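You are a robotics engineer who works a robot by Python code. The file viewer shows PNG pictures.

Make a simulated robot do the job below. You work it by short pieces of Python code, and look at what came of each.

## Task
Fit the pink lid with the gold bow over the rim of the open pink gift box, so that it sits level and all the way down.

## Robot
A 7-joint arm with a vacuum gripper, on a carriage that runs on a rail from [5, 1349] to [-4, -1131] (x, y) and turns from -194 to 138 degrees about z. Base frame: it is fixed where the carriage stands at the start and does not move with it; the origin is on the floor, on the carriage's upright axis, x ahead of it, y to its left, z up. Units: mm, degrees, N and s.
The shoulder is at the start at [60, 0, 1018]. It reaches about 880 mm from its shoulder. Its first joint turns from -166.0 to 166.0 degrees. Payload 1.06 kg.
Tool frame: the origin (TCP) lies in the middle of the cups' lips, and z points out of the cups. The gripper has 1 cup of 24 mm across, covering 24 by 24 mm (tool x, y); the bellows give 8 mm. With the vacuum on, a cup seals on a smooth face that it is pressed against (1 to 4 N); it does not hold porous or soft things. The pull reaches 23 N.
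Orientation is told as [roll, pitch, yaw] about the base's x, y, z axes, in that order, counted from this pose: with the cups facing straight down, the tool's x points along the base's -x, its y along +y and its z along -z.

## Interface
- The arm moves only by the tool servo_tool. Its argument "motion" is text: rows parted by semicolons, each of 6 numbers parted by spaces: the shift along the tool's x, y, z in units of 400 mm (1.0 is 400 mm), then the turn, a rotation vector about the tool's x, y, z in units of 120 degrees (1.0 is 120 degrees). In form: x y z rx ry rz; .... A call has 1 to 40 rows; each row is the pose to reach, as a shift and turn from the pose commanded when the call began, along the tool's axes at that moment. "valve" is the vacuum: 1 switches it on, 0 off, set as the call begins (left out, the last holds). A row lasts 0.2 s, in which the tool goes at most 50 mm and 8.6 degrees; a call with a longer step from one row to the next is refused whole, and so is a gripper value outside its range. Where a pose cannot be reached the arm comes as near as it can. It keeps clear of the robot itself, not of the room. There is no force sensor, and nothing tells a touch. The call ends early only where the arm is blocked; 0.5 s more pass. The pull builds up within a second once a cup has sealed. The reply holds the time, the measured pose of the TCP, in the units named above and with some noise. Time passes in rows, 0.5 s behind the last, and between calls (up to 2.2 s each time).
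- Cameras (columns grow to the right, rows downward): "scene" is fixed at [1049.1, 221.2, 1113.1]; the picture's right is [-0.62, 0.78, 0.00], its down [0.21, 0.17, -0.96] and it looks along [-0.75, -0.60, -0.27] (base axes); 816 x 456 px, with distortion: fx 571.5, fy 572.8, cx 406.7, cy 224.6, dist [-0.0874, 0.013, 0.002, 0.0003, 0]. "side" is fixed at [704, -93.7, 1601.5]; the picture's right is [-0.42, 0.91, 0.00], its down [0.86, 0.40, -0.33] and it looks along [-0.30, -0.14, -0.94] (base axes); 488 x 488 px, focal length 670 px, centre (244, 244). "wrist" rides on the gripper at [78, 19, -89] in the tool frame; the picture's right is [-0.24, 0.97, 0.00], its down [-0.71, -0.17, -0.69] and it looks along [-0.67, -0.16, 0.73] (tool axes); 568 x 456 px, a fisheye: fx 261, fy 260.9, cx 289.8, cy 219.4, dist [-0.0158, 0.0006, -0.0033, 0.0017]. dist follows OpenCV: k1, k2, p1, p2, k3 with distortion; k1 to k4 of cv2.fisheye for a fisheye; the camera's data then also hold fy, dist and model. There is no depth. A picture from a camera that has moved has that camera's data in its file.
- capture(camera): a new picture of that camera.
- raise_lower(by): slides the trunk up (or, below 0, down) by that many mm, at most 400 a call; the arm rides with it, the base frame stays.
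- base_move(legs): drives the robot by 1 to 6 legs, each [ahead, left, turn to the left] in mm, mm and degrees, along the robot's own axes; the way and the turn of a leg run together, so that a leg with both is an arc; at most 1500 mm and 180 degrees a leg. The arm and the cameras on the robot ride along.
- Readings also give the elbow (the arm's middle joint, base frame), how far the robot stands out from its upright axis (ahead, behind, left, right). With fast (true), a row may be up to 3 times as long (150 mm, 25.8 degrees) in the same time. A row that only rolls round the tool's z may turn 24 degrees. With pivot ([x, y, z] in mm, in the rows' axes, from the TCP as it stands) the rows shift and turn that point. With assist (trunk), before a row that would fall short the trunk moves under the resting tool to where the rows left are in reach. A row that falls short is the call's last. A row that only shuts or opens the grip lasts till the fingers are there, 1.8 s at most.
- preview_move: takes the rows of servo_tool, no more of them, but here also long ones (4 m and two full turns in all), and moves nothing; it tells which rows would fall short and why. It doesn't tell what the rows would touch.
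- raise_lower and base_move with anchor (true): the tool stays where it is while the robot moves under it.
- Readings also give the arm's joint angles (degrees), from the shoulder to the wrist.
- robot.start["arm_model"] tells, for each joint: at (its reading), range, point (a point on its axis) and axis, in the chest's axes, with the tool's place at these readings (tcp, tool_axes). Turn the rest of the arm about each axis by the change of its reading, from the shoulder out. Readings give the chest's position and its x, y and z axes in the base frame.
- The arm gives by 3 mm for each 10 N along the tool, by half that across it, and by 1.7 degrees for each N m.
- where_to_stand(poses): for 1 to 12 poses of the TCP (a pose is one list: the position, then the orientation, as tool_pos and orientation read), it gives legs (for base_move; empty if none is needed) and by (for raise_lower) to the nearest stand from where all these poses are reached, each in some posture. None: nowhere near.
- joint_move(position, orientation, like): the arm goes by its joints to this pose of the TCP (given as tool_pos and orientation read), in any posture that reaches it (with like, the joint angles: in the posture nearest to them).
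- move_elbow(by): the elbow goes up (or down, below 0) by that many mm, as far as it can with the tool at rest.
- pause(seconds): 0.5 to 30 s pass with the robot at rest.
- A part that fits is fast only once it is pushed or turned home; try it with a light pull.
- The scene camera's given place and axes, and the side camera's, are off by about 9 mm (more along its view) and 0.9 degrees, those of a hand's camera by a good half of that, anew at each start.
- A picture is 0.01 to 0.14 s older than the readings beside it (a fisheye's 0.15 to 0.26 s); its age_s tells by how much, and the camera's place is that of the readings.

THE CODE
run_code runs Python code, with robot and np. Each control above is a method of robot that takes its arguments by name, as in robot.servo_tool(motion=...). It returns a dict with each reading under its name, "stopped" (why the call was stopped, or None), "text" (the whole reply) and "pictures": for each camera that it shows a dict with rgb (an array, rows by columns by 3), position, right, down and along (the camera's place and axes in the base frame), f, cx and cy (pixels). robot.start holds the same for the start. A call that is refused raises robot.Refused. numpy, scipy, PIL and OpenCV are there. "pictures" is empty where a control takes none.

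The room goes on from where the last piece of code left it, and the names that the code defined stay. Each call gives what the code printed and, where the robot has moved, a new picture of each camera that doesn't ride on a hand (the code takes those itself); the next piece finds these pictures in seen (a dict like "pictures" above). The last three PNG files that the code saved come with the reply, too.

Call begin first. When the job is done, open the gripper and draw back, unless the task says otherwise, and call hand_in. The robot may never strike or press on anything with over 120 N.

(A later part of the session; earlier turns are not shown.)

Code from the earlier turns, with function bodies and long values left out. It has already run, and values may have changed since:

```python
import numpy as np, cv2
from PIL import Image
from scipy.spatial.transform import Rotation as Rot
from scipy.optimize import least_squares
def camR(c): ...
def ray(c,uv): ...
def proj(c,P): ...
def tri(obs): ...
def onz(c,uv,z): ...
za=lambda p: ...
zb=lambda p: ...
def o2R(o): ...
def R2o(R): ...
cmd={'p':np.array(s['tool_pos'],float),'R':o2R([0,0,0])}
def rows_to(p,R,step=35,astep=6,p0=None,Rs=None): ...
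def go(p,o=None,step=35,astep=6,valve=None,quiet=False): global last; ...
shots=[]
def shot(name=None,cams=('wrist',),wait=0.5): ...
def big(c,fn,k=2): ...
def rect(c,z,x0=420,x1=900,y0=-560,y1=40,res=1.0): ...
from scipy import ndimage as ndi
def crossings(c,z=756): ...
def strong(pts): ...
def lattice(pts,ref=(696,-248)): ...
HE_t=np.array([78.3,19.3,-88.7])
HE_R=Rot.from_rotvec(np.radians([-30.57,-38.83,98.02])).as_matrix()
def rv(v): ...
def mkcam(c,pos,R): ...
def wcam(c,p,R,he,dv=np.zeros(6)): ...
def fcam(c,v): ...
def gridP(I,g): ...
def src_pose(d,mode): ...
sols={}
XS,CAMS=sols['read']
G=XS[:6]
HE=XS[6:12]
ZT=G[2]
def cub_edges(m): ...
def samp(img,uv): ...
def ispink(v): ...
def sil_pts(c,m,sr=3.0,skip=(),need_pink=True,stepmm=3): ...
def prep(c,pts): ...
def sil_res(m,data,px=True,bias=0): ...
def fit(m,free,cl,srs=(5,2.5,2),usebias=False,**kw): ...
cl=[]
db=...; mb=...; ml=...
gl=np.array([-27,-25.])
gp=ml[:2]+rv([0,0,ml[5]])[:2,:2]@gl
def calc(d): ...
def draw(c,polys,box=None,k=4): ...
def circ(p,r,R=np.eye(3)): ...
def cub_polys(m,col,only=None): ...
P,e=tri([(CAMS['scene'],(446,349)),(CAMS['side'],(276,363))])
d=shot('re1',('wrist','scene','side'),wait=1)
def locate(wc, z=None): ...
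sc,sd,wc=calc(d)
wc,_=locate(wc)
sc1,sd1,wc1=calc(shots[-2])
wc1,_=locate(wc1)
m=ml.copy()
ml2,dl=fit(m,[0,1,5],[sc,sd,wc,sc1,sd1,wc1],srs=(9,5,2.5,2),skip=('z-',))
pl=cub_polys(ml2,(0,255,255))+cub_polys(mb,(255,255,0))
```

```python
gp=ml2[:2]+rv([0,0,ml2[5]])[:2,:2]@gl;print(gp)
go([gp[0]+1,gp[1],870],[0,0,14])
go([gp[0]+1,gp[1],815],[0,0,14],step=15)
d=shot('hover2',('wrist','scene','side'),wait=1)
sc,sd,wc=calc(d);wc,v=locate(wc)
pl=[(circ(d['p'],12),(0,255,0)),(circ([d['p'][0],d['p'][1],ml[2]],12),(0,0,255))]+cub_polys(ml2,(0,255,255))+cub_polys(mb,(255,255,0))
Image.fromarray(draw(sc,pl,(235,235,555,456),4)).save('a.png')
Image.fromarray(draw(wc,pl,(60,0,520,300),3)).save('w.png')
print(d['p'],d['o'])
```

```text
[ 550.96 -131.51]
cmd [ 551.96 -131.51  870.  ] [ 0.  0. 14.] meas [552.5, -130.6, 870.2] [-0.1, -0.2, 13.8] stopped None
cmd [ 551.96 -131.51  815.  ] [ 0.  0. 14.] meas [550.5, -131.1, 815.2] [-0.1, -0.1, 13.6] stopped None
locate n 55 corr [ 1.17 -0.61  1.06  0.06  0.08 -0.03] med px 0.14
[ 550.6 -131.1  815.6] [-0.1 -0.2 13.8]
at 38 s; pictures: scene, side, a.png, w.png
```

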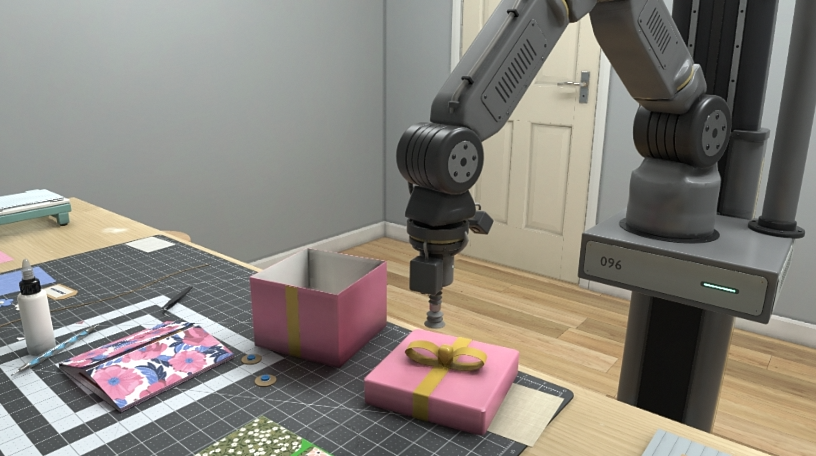

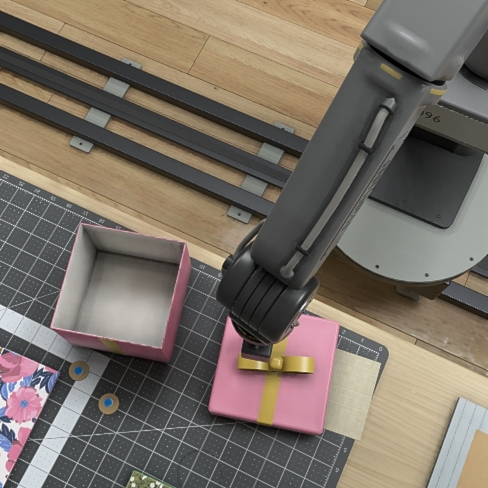

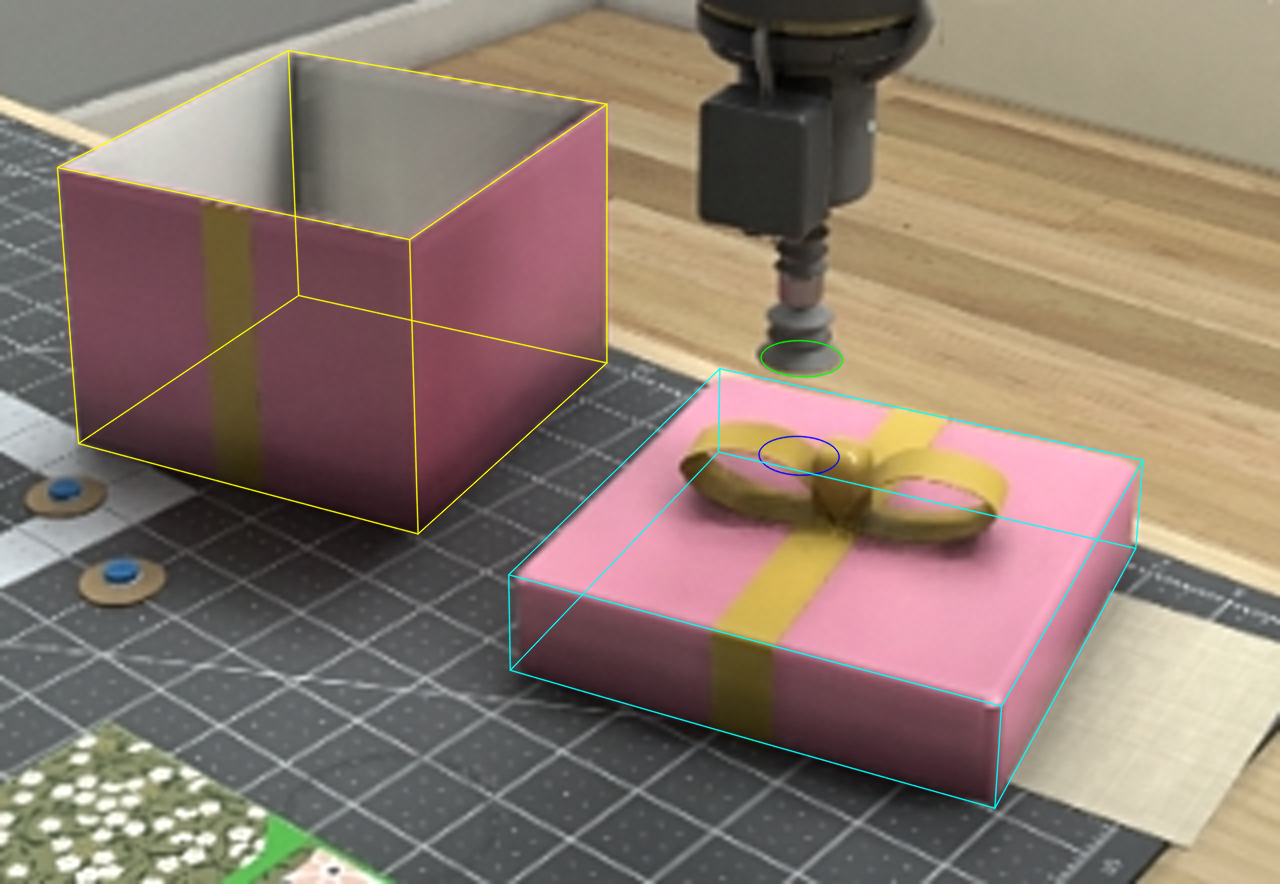

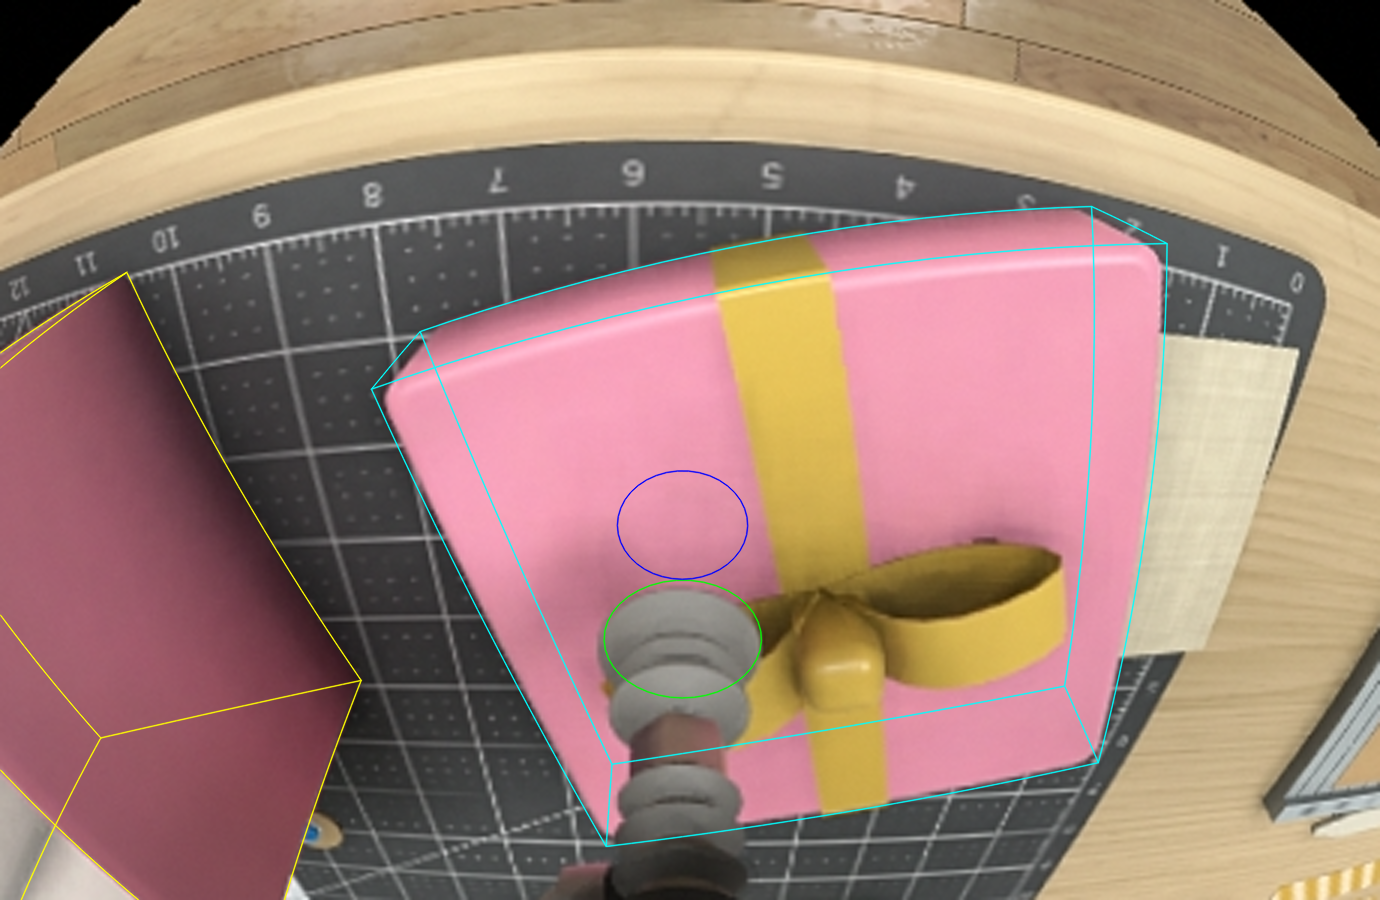

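```python
p=cmd['p'].copy()
go([p[0]-.5,p[1]+.5,790],step=8)
d=shot('pre',('wrist',),wait=.5);w_pre=d['wrist']
r=go([p[0]-.5,p[1]+.5,779.5],step=2,valve=1);print(r['text'])
d=shot('grip',('wrist','scene','side'),wait=1.2);print(d['r']['text'])
sc,sd,wc=calc(d);wc,v=locate(wc)
pl=cub_polys(ml2,(0,255,255))
Image.fromarray(draw(sc,pl,(235,235,555,456),4)).save('a.png')
Image.fromarray(np.vstack([draw(w_pre,[],(60,0,520,300),2),draw(wc,pl,(60,0,520,300),2)])).save('w.png')
```

```text
cmd [ 551.46 -131.01  790.  ] [ 0.  0. 14.] meas [551.8, -131.8, 790.1] [-0.1, -0.2, 13.8] stopped None
cmd [ 551.46 -131.01  779.5 ] [ 0.  0. 14.] meas [551.6, -131.0, 781.5] [-0.1, -0.2, 13.8] stopped None
clock: 40.7
tool_pos: [551.6, -131.0, 781.5]
orientation: [-0.1, -0.2, 13.8]
joint angles: [18.2, 45.0, 4.1, 96.0, -4.6, 38.9, -25.5]
elbow: [306.3, -79.6, 1227.0]
joints allow a turn about the tool's z of: [240.0, -180.0]
trunk travel left (down, up): [-425.0, 165.0]
robot x, y, heading: [2.1, -2.5, -0.0]
stands out: [602.0, 223.0, 1559.0, 1342.0]
chest position: [-0.4, 1.1, 1018.3]
chest axes: [[1.0, 0.0, 0.0003], [0.0, 1.0, -0.0001], [-0.0003, 0.0001, 1.0]]
clock: 41.9
tool_pos: [551.0, -132.1, 781.3]
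orientation: [-0.1, -0.2, 13.8]
joint angles: [18.2, 45.0, 4.1, 96.1, -4.6, 38.9, -25.5]
elbow: [306.3, -79.6, 1227.0]
trunk travel left (down, up): [-425.0, 165.0]
robot x, y, heading: [2.1, -2.5, -0.0]
stands out: [603.0, 223.0, 1559.0, 1342.0]
chest position: [-0.3, 1.0, 1018.2]
chest axes: [[1.0, 0.0, 0.0002], [0.0, 1.0, 0.0], [-0.0002, 0.0, 1.0]]
locate n 37 corr [ 0.01  0.07  0.6   0.13 -0.04  0.02] med px 0.16
at 42 s; pictures: scene, side, a.png, w.png
```

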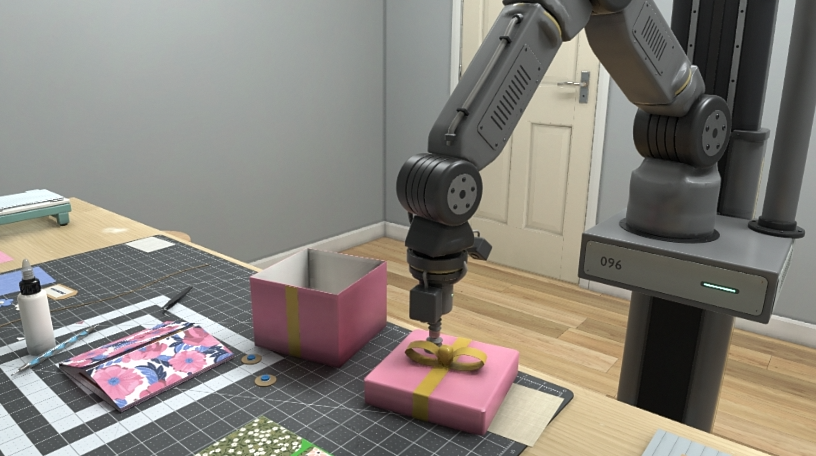

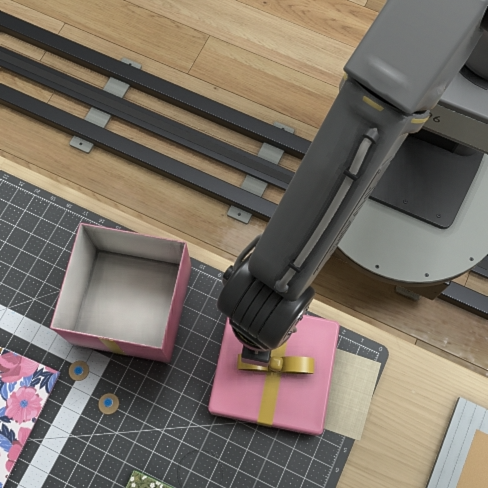

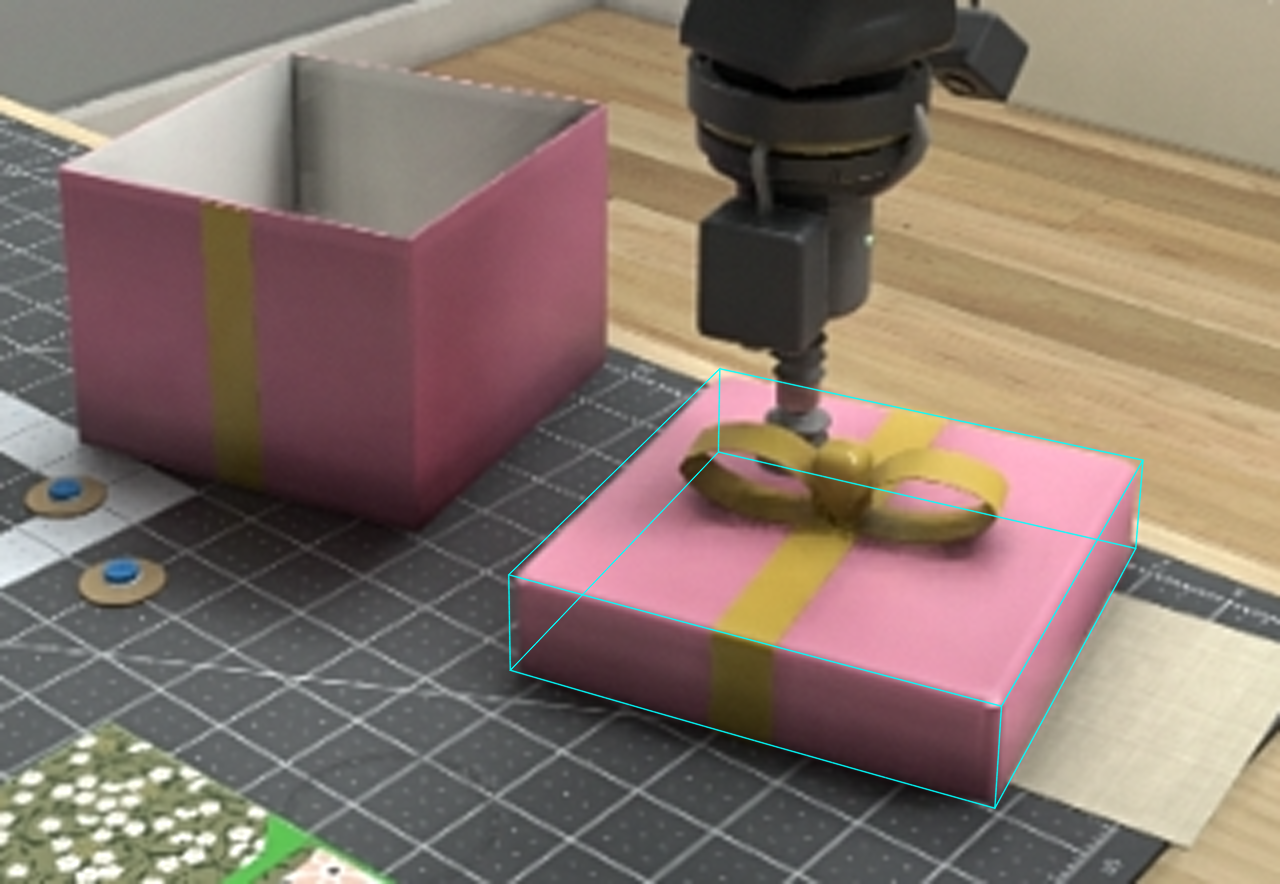

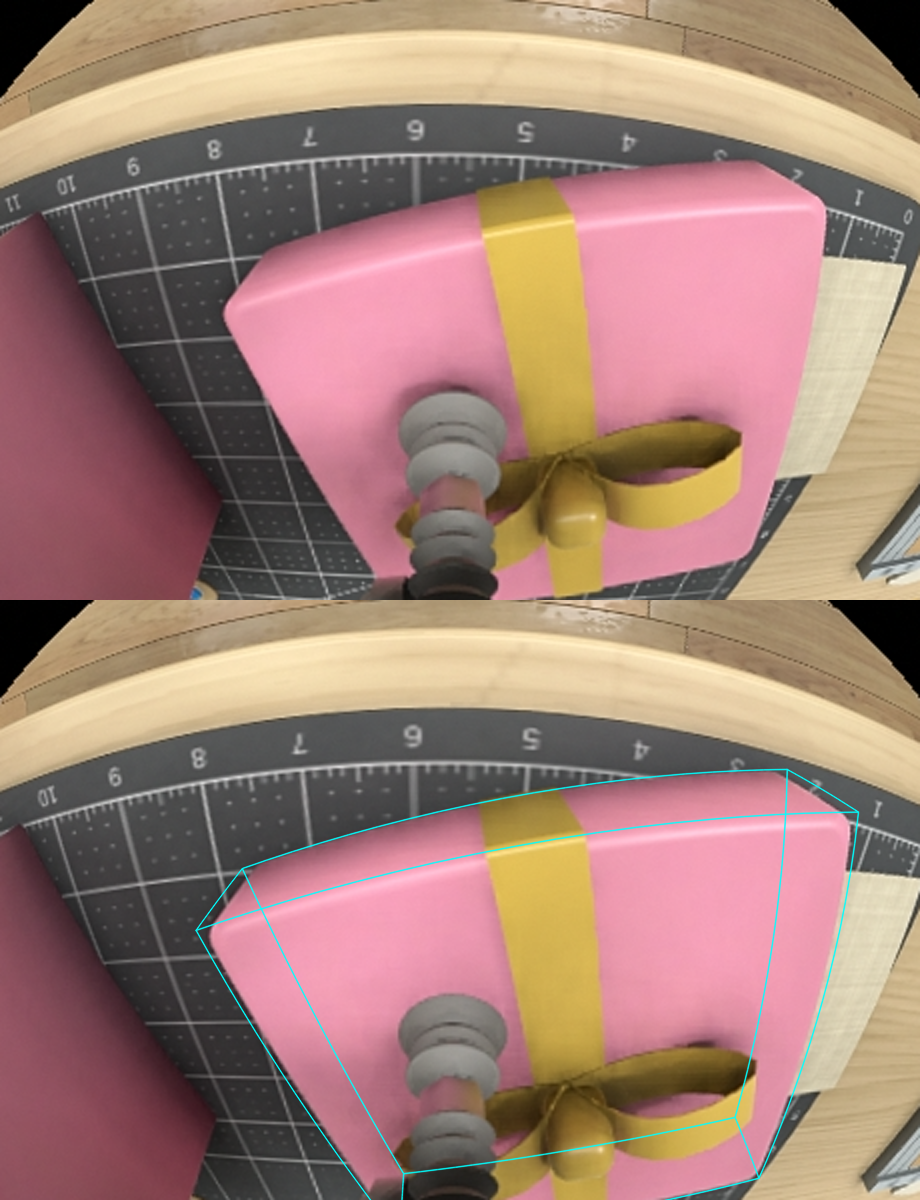

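```python
p=cmd['p'].copy()
go([p[0],p[1],777.5],step=1)
d=shot('grip2',('wrist',),wait=1.2);w_grip=d['wrist'];d_grip=d
go([p[0],p[1],806],step=4)
d=shot('lift',('wrist','scene','side'),wait=1.0)
sc,sd,wc=calc(d);wc,v=locate(wc)
m=ml2.copy();m[2]=d['p'][2]
pl=cub_polys(m,(0,255,255))
Image.fromarray(draw(sc,pl,(235,235,555,456),4)).save('a.png')
Image.fromarray(np.vstack([draw(w_grip,[],(60,0,520,330),2),draw(wc,pl,(60,0,520,330),2)])).save('w.png')
```

```text
cmd [ 551.46 -131.01  777.5 ] [ 0.  0. 14.] meas [551.0, -132.1, 781.0] [-0.1, -0.2, 13.8] stopped None
cmd [ 551.46 -131.01  806.  ] [ 0.  0. 14.] meas [549.4, -132.1, 806.4] [-0.1, -0.2, 13.8] stopped None
locate n 34 corr [ 1.14  0.34  0.95  0.01 -0.01  0.01] med px 0.14
at 47 s; pictures: scene, side, a.png, w.png
```

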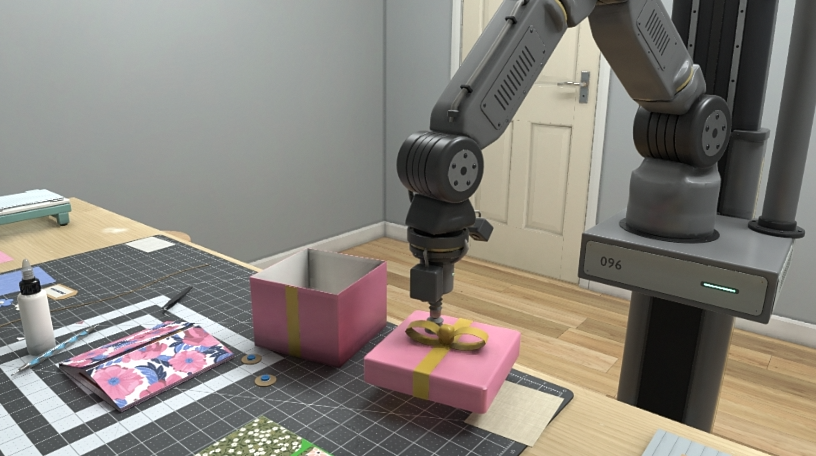

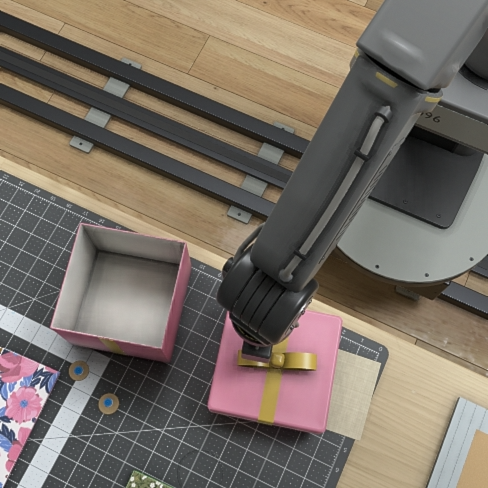

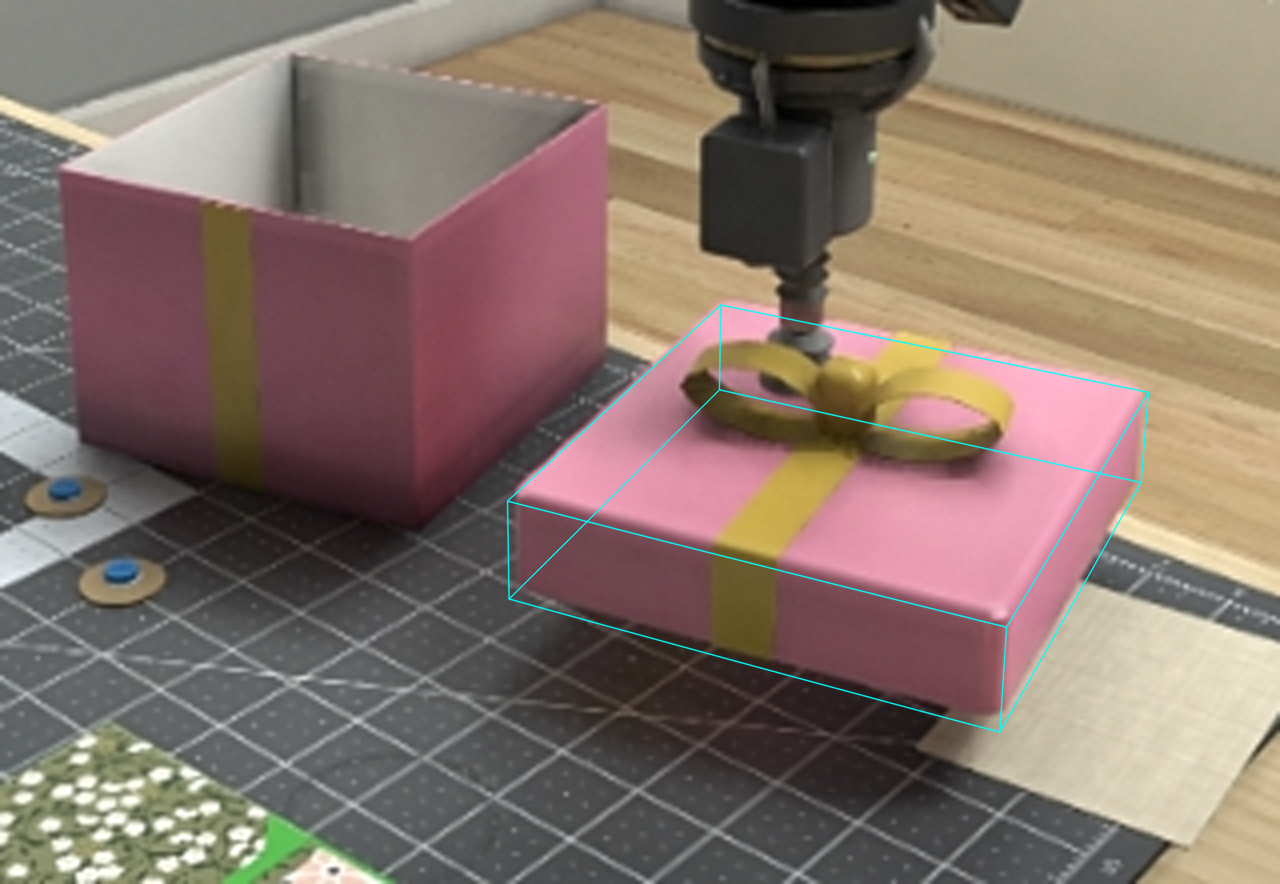

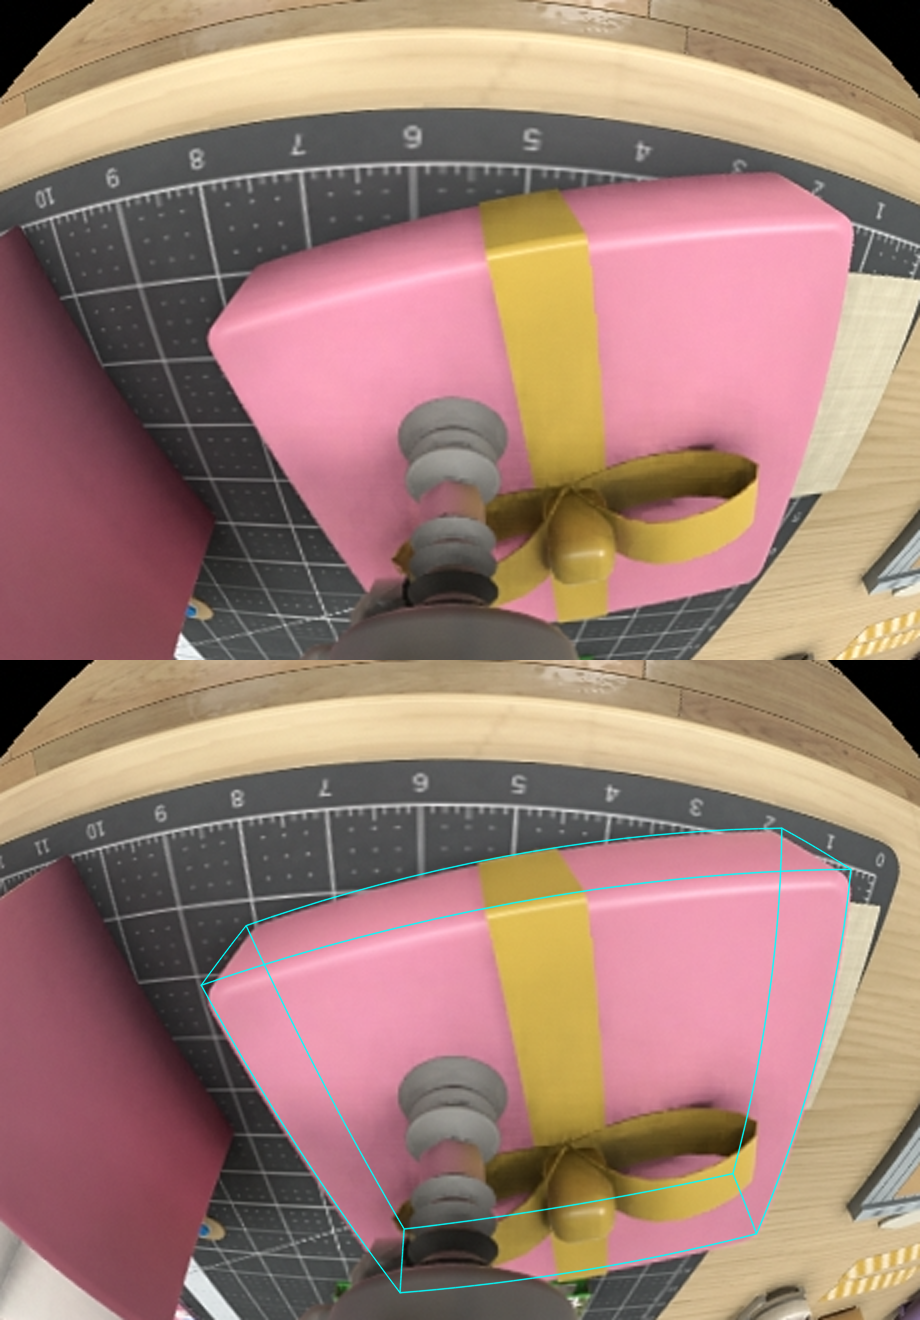

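```python
p=cmd['p'].copy()
go([p[0],p[1],905],step=12)
go([620,-170,905],step=12)
d=shot('carry',('wrist','scene','side'),wait=1.0)
sc,sd,wc=calc(d);wc,v=locate(wc)
def toolpose(wc):
    R=camR(wc)@(rv(HE[3:])@HE_R).T; return wc['position']-R@(HE_t+HE[:3]),R
RV=4.8
def edge_r(nm,m):
    if m[9]<1: return m[9]
    return 0.0 if 'z-' in nm else (m[9] if 'z+' in nm else RV)
def cub_edges(m):
    c=np.array(m[:3]);R=Rot.from_euler('xyz',m[3:6],degrees=True).as_matrix();a,b,h=m[6:9]
    hs=np.array([a/2,b/2,h/2]);cc=c-R[:,2]*h/2;E={}
    for ax in range(3):
        o=[k for k in range(3) if k!=ax]
        for s1 in(-1,1):
            for s2 in(-1,1):
                nm='xyz'[o[0]]+'-+'[s1>0]+'xyz'[o[1]]+'-+'[s2>0];r=edge_r(nm,m)
                p=np.zeros(3);p[o[0]]=s1*(hs[o[0]]-r);p[o[1]]=s2*(hs[o[1]]-r)
                E[nm]=(cc+R@p,R[:,ax],hs[ax]-m[9],s1*R[:,o[0]],s2*R[:,o[1]])
    return E
def sil_pts(c,m,sr=3.0,skip=(),need_pink=True,stepmm=2.5,wood=True):
    out=[];E=cub_edges(m);H,Wd=c['rgb'].shape[:2]
    for nm,(p,d,L,n1,n2) in E.items():
        if any(k in nm for k in skip): continue
        v=c['position']-p;r=edge_r(nm,m)
        if (v@n1>0)==(v@n2>0): continue
        n=np.cross(d,v);n/=np.linalg.norm(n)
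        if n@(n1+n2)<0:n=-n
        t=np.arange(-L+3,L-3,stepmm);P=p+t[:,None]*d+n*r
        uv=proj(c,P);T=proj(c,P+d*.5)-uv;T/=np.linalg.norm(T,axis=1)[:,None];N=np.c_[-T[:,1],T[:,0]]
        N*=np.sign(np.sum(N*(proj(c,P+n)-uv),1))[:,None]
        ss=np.arange(-sr-2,sr+2.01,.25)
        for u,nn,tt in zip(uv,N,T):
            if not(6<u[0]<Wd-6 and 6<u[1]<H-6):continue
            pr=np.mean([samp(c['rgb'],u+ss[:,None]*nn+k*tt) for k in(-1,0,1)],0)
            g=-ndi.gaussian_filter1d(pr[:,0],2,order=1)*4
            k=8+np.argmax(g[8:-8])
            if k in(8,len(ss)-9) or g[k]<14: continue
            ins=pr[k-5];o=pr[k+7]
            if o.max()<20 or o.max()>135 or (o.max()-o.min())>22: continue
            if need_pink and not ispink(ins): continue
            if not need_pink and ins[0]<110: continue
            a,b,cc=g[k-1:k+2];dk=.5*(a-cc)/(a-2*b+cc)
            out.append((nm,u+(ss[k]+dk*.25)*nn))
    return out
def sil_res(m,data,px=True,bias=0):
    E=cub_edges(m);out=[]
    for c,nm,rays in data:
        p,d,L,n1,n2=E[nm];n=np.cross(rays,d);n/=np.linalg.norm(n,axis=1)[:,None];n*=np.sign(n@(n1+n2))[:,None]
        e=n@(c['position']-p)-edge_r(nm,m)
        k=c['f']/np.linalg.norm(c['position']-p)
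        out.append(e*k-bias if px else e-bias/k)
    return out
def rep(m,dl): print([(c['name'],nm,len(e),round(float(np.median(e)),2)) for (c,nm,_),e in zip(dl,sil_res(m,dl,px=False))])
def m2T(m):
    T=np.eye(4);T[:3,:3]=Rot.from_euler('xyz',m[3:6],degrees=True).as_matrix();T[:3,3]=m[:3];return T
def pT(p,R):
    T=np.eye(4);T[:3,:3]=R;T[:3,3]=p;return T
def T2m(T,m):
    m=np.array(m,float);m[:3]=T[:3,3];m[3:6]=Rot.from_matrix(T[:3,:3]).as_euler('xyz',degrees=True);return m
# refit lid's shape on the table, with lower edges
tabl=[]
for nm in ('re0','re1','hover2','pre','grip','grip2'):
    dd=[q for q in shots if q['name']==nm][0];c=wcam(dd['wrist'],dd['p'],o2R(dd['o']),HE);c['name']=nm;c,_=locate(c);tabl.append(c)
ml3,dl=fit(ml2,[0,1,2,5,6,7,8,9],tabl+[sc1,sd1],srs=(3,2));rep(ml3,dl)
Tg=np.linalg.inv(pT(*toolpose(tabl[-2])))@m2T(ml3);print('tool at grip',toolpose(tabl[-2])[0],toolpose(tabl[-1])[0]);print(Tg)
m=T2m(pT(*toolpose(wc))@Tg,ml3);print('pred',m)
m,dl=fit(m,[0,1,2,3,4,5],[sc,sd,wc],srs=(4,2.5,2));rep(m,dl)
Tg2=np.linalg.inv(pT(*toolpose(wc)))@m2T(m);print(Tg2,toolpose(wc)[0],R2o(toolpose(wc)[1]))
pl=cub_polys(m,(0,255,255))+cub_polys(mb,(255,255,0))
Image.fromarray(draw(sc,pl,(235,180,555,400),4)).save('a.png')
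Image.fromarray(draw(wc,pl,(0,0,568,330),2)).save('w.png')
```

```text
cmd [ 551.46 -131.01  905.  ] [ 0.  0. 14.] meas [551.5, -131.4, 905.4] [-0.1, -0.2, 13.8] stopped None
cmd [ 620. -170.  905.] [ 0.  0. 14.] meas [619.0, -172.1, 904.1] [-0.2, -0.2, 13.7] stopped None
locate n 43 corr [ 0.87  0.95  0.28  0.08  0.01 -0.08] med px 0.06
locate n 95 corr [ 0.01  0.15  1.04  0.   -0.05 -0.05] med px 0.08
locate n 61 corr [-0.53 -0.52  0.77 -0.   -0.03  0.01] med px 0.17
locate n 55 corr [ 1.17 -0.61  1.06  0.06  0.08 -0.03] med px 0.14
locate n 44 corr [-0.73  0.29  1.53 -0.    0.01 -0.01] med px 0.16
locate n 37 corr [ 0.01  0.07  0.6   0.13 -0.04  0.02] med px 0.16
locate n 42 corr [ 0.16 -0.12 -0.17  0.09 -0.07  0.02] med px 0.17
fit [ 571.22 -100.74  784.04    0.      0.     13.76  138.46  138.75   30.49    2.77] bias 0.0 n 954 med 0.209
[('re0', 'y-z+', 51, 0.32), ('re0', 'y+z+', 6, 0.17), ('re0', 'x-z+', 10, 0.11), ('re0', 'x+z+', 43, -0.01), ('re1', 'y-z+', 51, 0.18), ('re1', 'y+z+', 15, 0.2), ('re1', 'x-z-', 41, 0.12), ('re1', 'x+z+', 31, -0.14), ('re1', 'x-y-', 6, 0.15), ('re1', 'x-y+', 8, 0.15), ('hover2', 'y-z+', 50, 0.15), ('hover2', 'y+z+', 19, 0.17), ('hover2', 'x-z-', 42, 0.12), ('hover2', 'x+z+', 30, -0.13), ('hover2', 'x-y-', 8, -0.12), ('hover2', 'x-y+', 8, -0.03), ('pre', 'y-z+', 43, -0.03), ('pre', 'y+z+', 20, 0.04), ('pre', 'x-z-', 41, 0.11), ('pre', 'x+z+', 26, -0.01), ('pre', 'x-y-', 8, -0.17), ('pre', 'x-y+', 8, -0.01), ('grip', 'y-z+', 40, -0.1), ('grip', 'y+z+', 21, -0.02), ('grip', 'x-z-', 42, -0.07), ('grip', 'x+z+', 22, 0.21), ('grip', 'x-y-', 8, -0.3), ('grip', 'x-y+', 8, -0.22), ('grip2', 'y-z+', 39, -0.14), ('grip2', 'y+z+', 20, -0.05), ('grip2', 'x-z-', 42, -0.05), ('grip2', 'x+z+', 21, 0.17), ('grip2', 'x-y-', 8, -0.33), ('grip2', 'x-y+',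 8, -0.19), ('scene', 'y-z+', 45, -0.33), ('scene', 'y+z-', 10, -0.32), ('side', 'y-z+', 7, 0.18), ('side', 'y+z+', 12, -0.33), ('side', 'x-z+', 19, 0.4), ('side', 'x+y-', 8, 0.06), ('side', 'x+y+', 8, -0.46)]
tool at grip [ 551.08 -131.8   781.96] [ 551.07 -131.75  780.83]
[[ -1.    -0.    -0.   -26.99]
 [ -0.     1.     0.    25.36]
 [  0.     0.    -1.    -1.94]
 [  0.     0.     0.     1.  ]]
pred [ 639.84 -139.79  906.55   -0.13    0.07   13.67  138.46  138.75   30.49    2.77]
fit [ 639.75 -139.91  906.86    0.06    0.42   13.78  138.46  138.75   30.49    2.77] bias 0.0 n 243 med 0.162
[('scene', 'y-z+', 13, -0.18), ('scene', 'y+z-', 3, -0.06), ('scene', 'x+z-', 3, 0.15), ('side', 'y-z+', 32, 0.31), ('side', 'y+z+', 51, 0.11), ('side', 'x-z+', 20, 0.07), ('side', 'x+z-', 41, -0.23), ('side', 'x+y-', 8, -0.13), ('side', 'x+y+', 8, 0.09), ('wrist', 'y-z+', 28, 0.01), ('wrist', 'y+z+', 3, -0.27), ('wrist', 'x-z-', 27, -0.02), ('wrist', 'x+z+', 5, 0.04)]
[[ -1.     0.    -0.01 -26.87]
 [  0.     1.    -0.    25.27]
 [  0.01  -0.    -1.    -2.26]
 [  0.     0.     0.     1.  ]] [ 619.65 -170.83  904.56] [-0.12 -0.21 13.72]
at 52 s; pictures: scene, side, a.png, w.png
```

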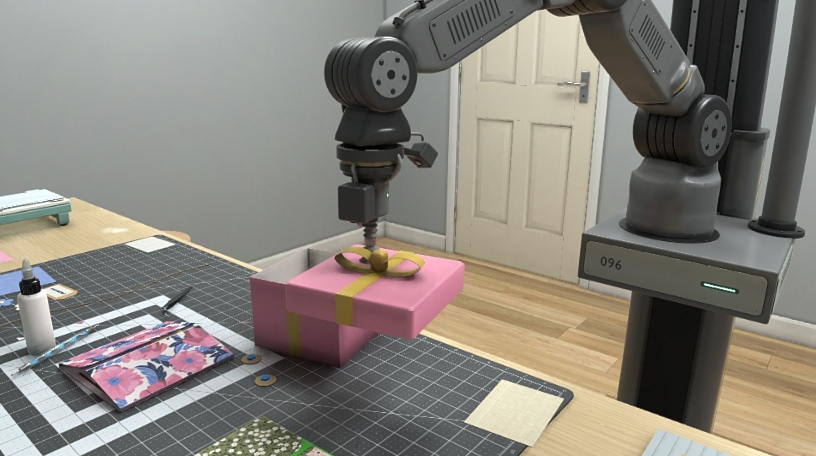

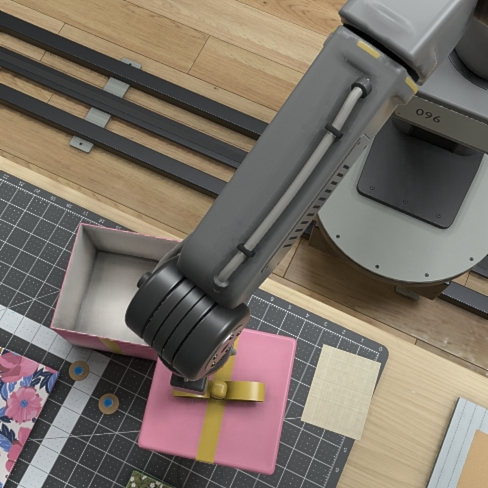

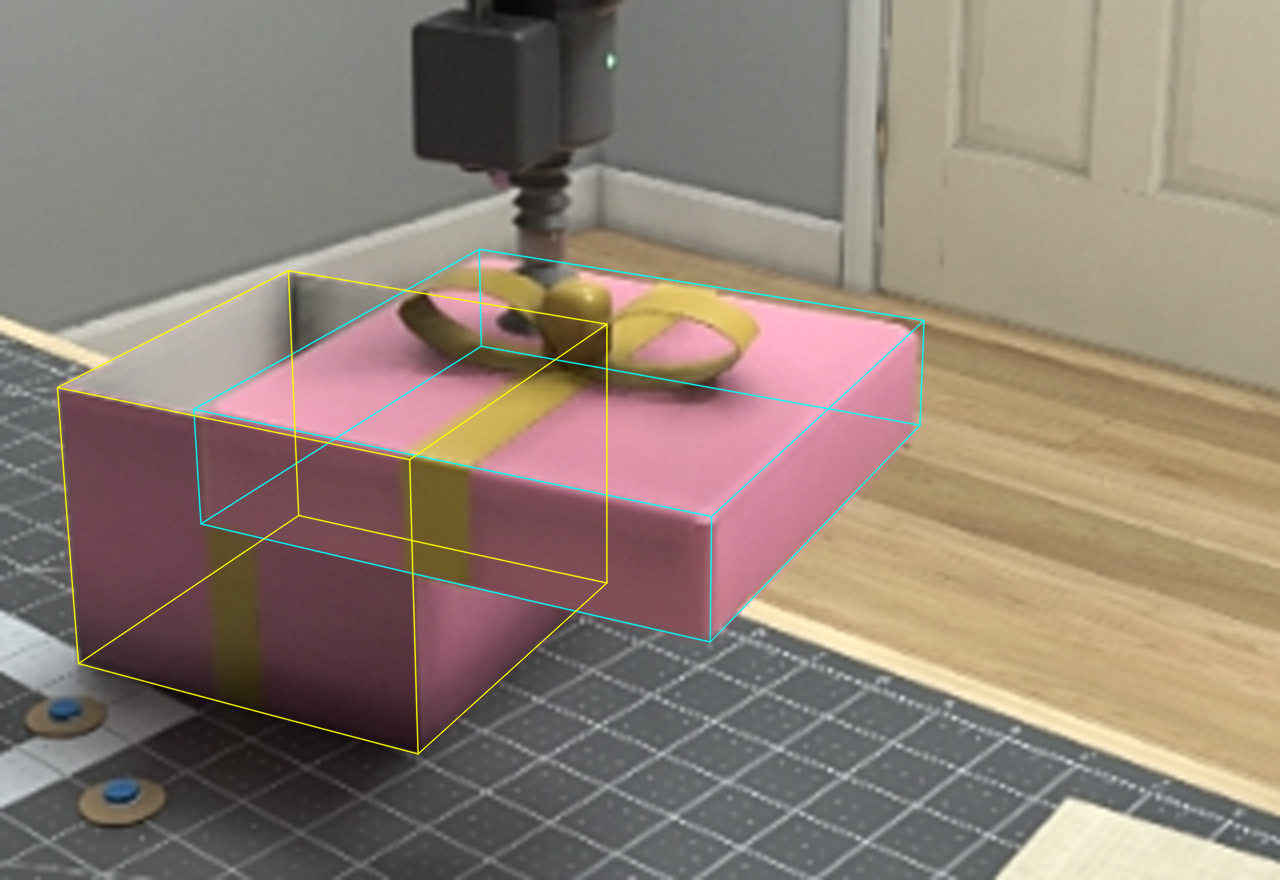

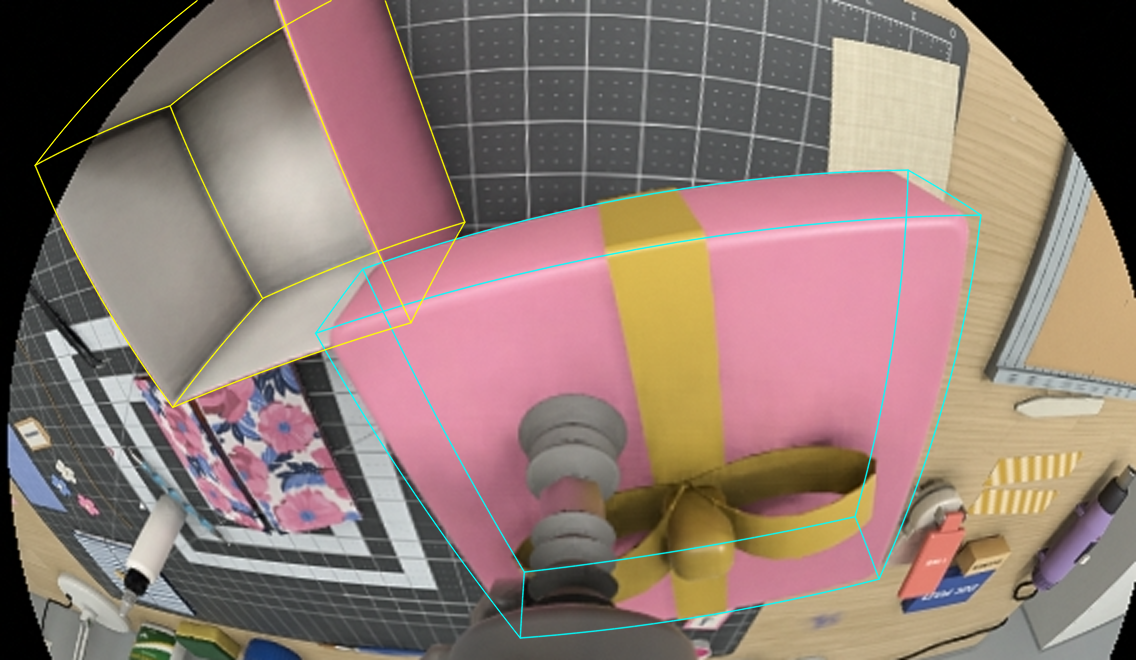

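```python
Tt=m2T([mb[0],mb[1],mb[2]+30.5+15,0,0,mb[5]])@np.linalg.inv(Tg2)
print(Tt[:3,3],R2o(Tt[:3,:3]))
ot=R2o(Tt[:3,:3])+[0.1,0.2,0.2]
go([Tt[0,3],Tt[1,3],905],ot,step=12)
go(Tt[:3,3],ot,step=4)
def check(name,wait=1.0,fitbox=True):
    global sc,sd,wc,mcur,mbc
    d=shot(name,('wrist','scene','side'),wait=wait)
    sc,sd,wc=calc(d);wc,v=locate(wc)
    tp=toolpose(wc);print('tool vis',tp[0],R2o(tp[1]),'read',d['p'],d['o'])
    m=T2m(pT(*tp)@Tg2,ml3);print('pred lid',m[:6])
    mcur,dl=fit(m,[0,1,2,3,4,5],[sc,sd,wc],srs=(3,2));rep(mcur,dl)
    mbc,db=fit(mb,[0,1,5],[sc,sd,wc],srs=(3,2),skip=('z+','z-'));rep(mbc,db)
    Rb=rv([0,0,mb[5]]).T
    print('lid-box (box axes): pred',Rb@(m[:3]-mb[:3]),m[5]-mb[5],' fit',Rb@(mcur[:3]-mb[:3]),mcur[5]-mb[5])
    pl=cub_polys(m,(0,255,255))+cub_polys(mb,(255,255,0))
    Image.fromarray(np.vstack([draw(sc,[],(225,200,425,375),4),draw(sc,pl,(225,200,425,375),4)])).save('a.png')
    Image.fromarray(np.vstack([draw(wc,[],(60,0,560,300),2),draw(wc,pl,(60,0,560,300),2)])).save('w.png')
    Image.fromarray(np.hstack([draw(sd,[],(20,190,220,390),4),draw(sd,pl,(20,190,220,390),4)])).save('b.png')
    return m
m=check('over')
```

```text
[ 554.04 -333.22  893.69] [-0.18 -0.62 14.44]
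cmd [ 554.04 -333.22  905.  ] [-0.08 -0.42 14.64] meas [554.3, -333.2, 905.4] [-0.2, -0.3, 14.9] stopped None
cmd [ 554.04 -333.22  893.69] [-0.08 -0.42 14.64] meas [552.7, -333.7, 894.5] [-0.1, -0.2, 14.7] stopped None
locate n 131 corr [ 0.94  0.06  0.46 -0.   -0.03  0.01] med px 0.1
tool vis [ 553.69 -333.64  895.21] [-0.11 -0.23 14.71] read [ 552.7 -333.7  894.7] [-0.1 -0.2 14.7]
pred lid [ 573.25 -302.38  897.53    0.07    0.39   14.77]
fit [ 573.68 -302.63  896.44    0.04   -0.07   14.86  138.46  138.75   30.49    2.77] bias -0.0 n 146 med 0.073
[('scene', 'y+z-', 29, -0.07), ('scene', 'x-z+', 14, -0.04), ('side', 'y-z+', 29, -0.01), ('wrist', 'y-z+', 17, 0.02), ('wrist', 'y+z+', 34, -0.01), ('wrist', 'x-z-', 6, 0.21), ('wrist', 'x-y-', 8, -0.14), ('wrist', 'x-y+', 8, 0.03)]
fit [ 573.63 -302.04  850.66    0.      0.     14.52  129.87  129.71   97.02    0.5 ] bias 0.0 n 82 med 0.052
[('side', 'x-y+', 13, 0.0), ('wrist', 'x-y-', 37, -0.0), ('wrist', 'x-y+', 31, -0.0)]
lid-box (box axes): pred [-0.55 -0.2  46.87] 0.2732042066457936  fit [-0.21 -0.55 45.78] 0.36753604659153716
at 57 s; pictures: scene, side, a.png, w.png, b.png
```

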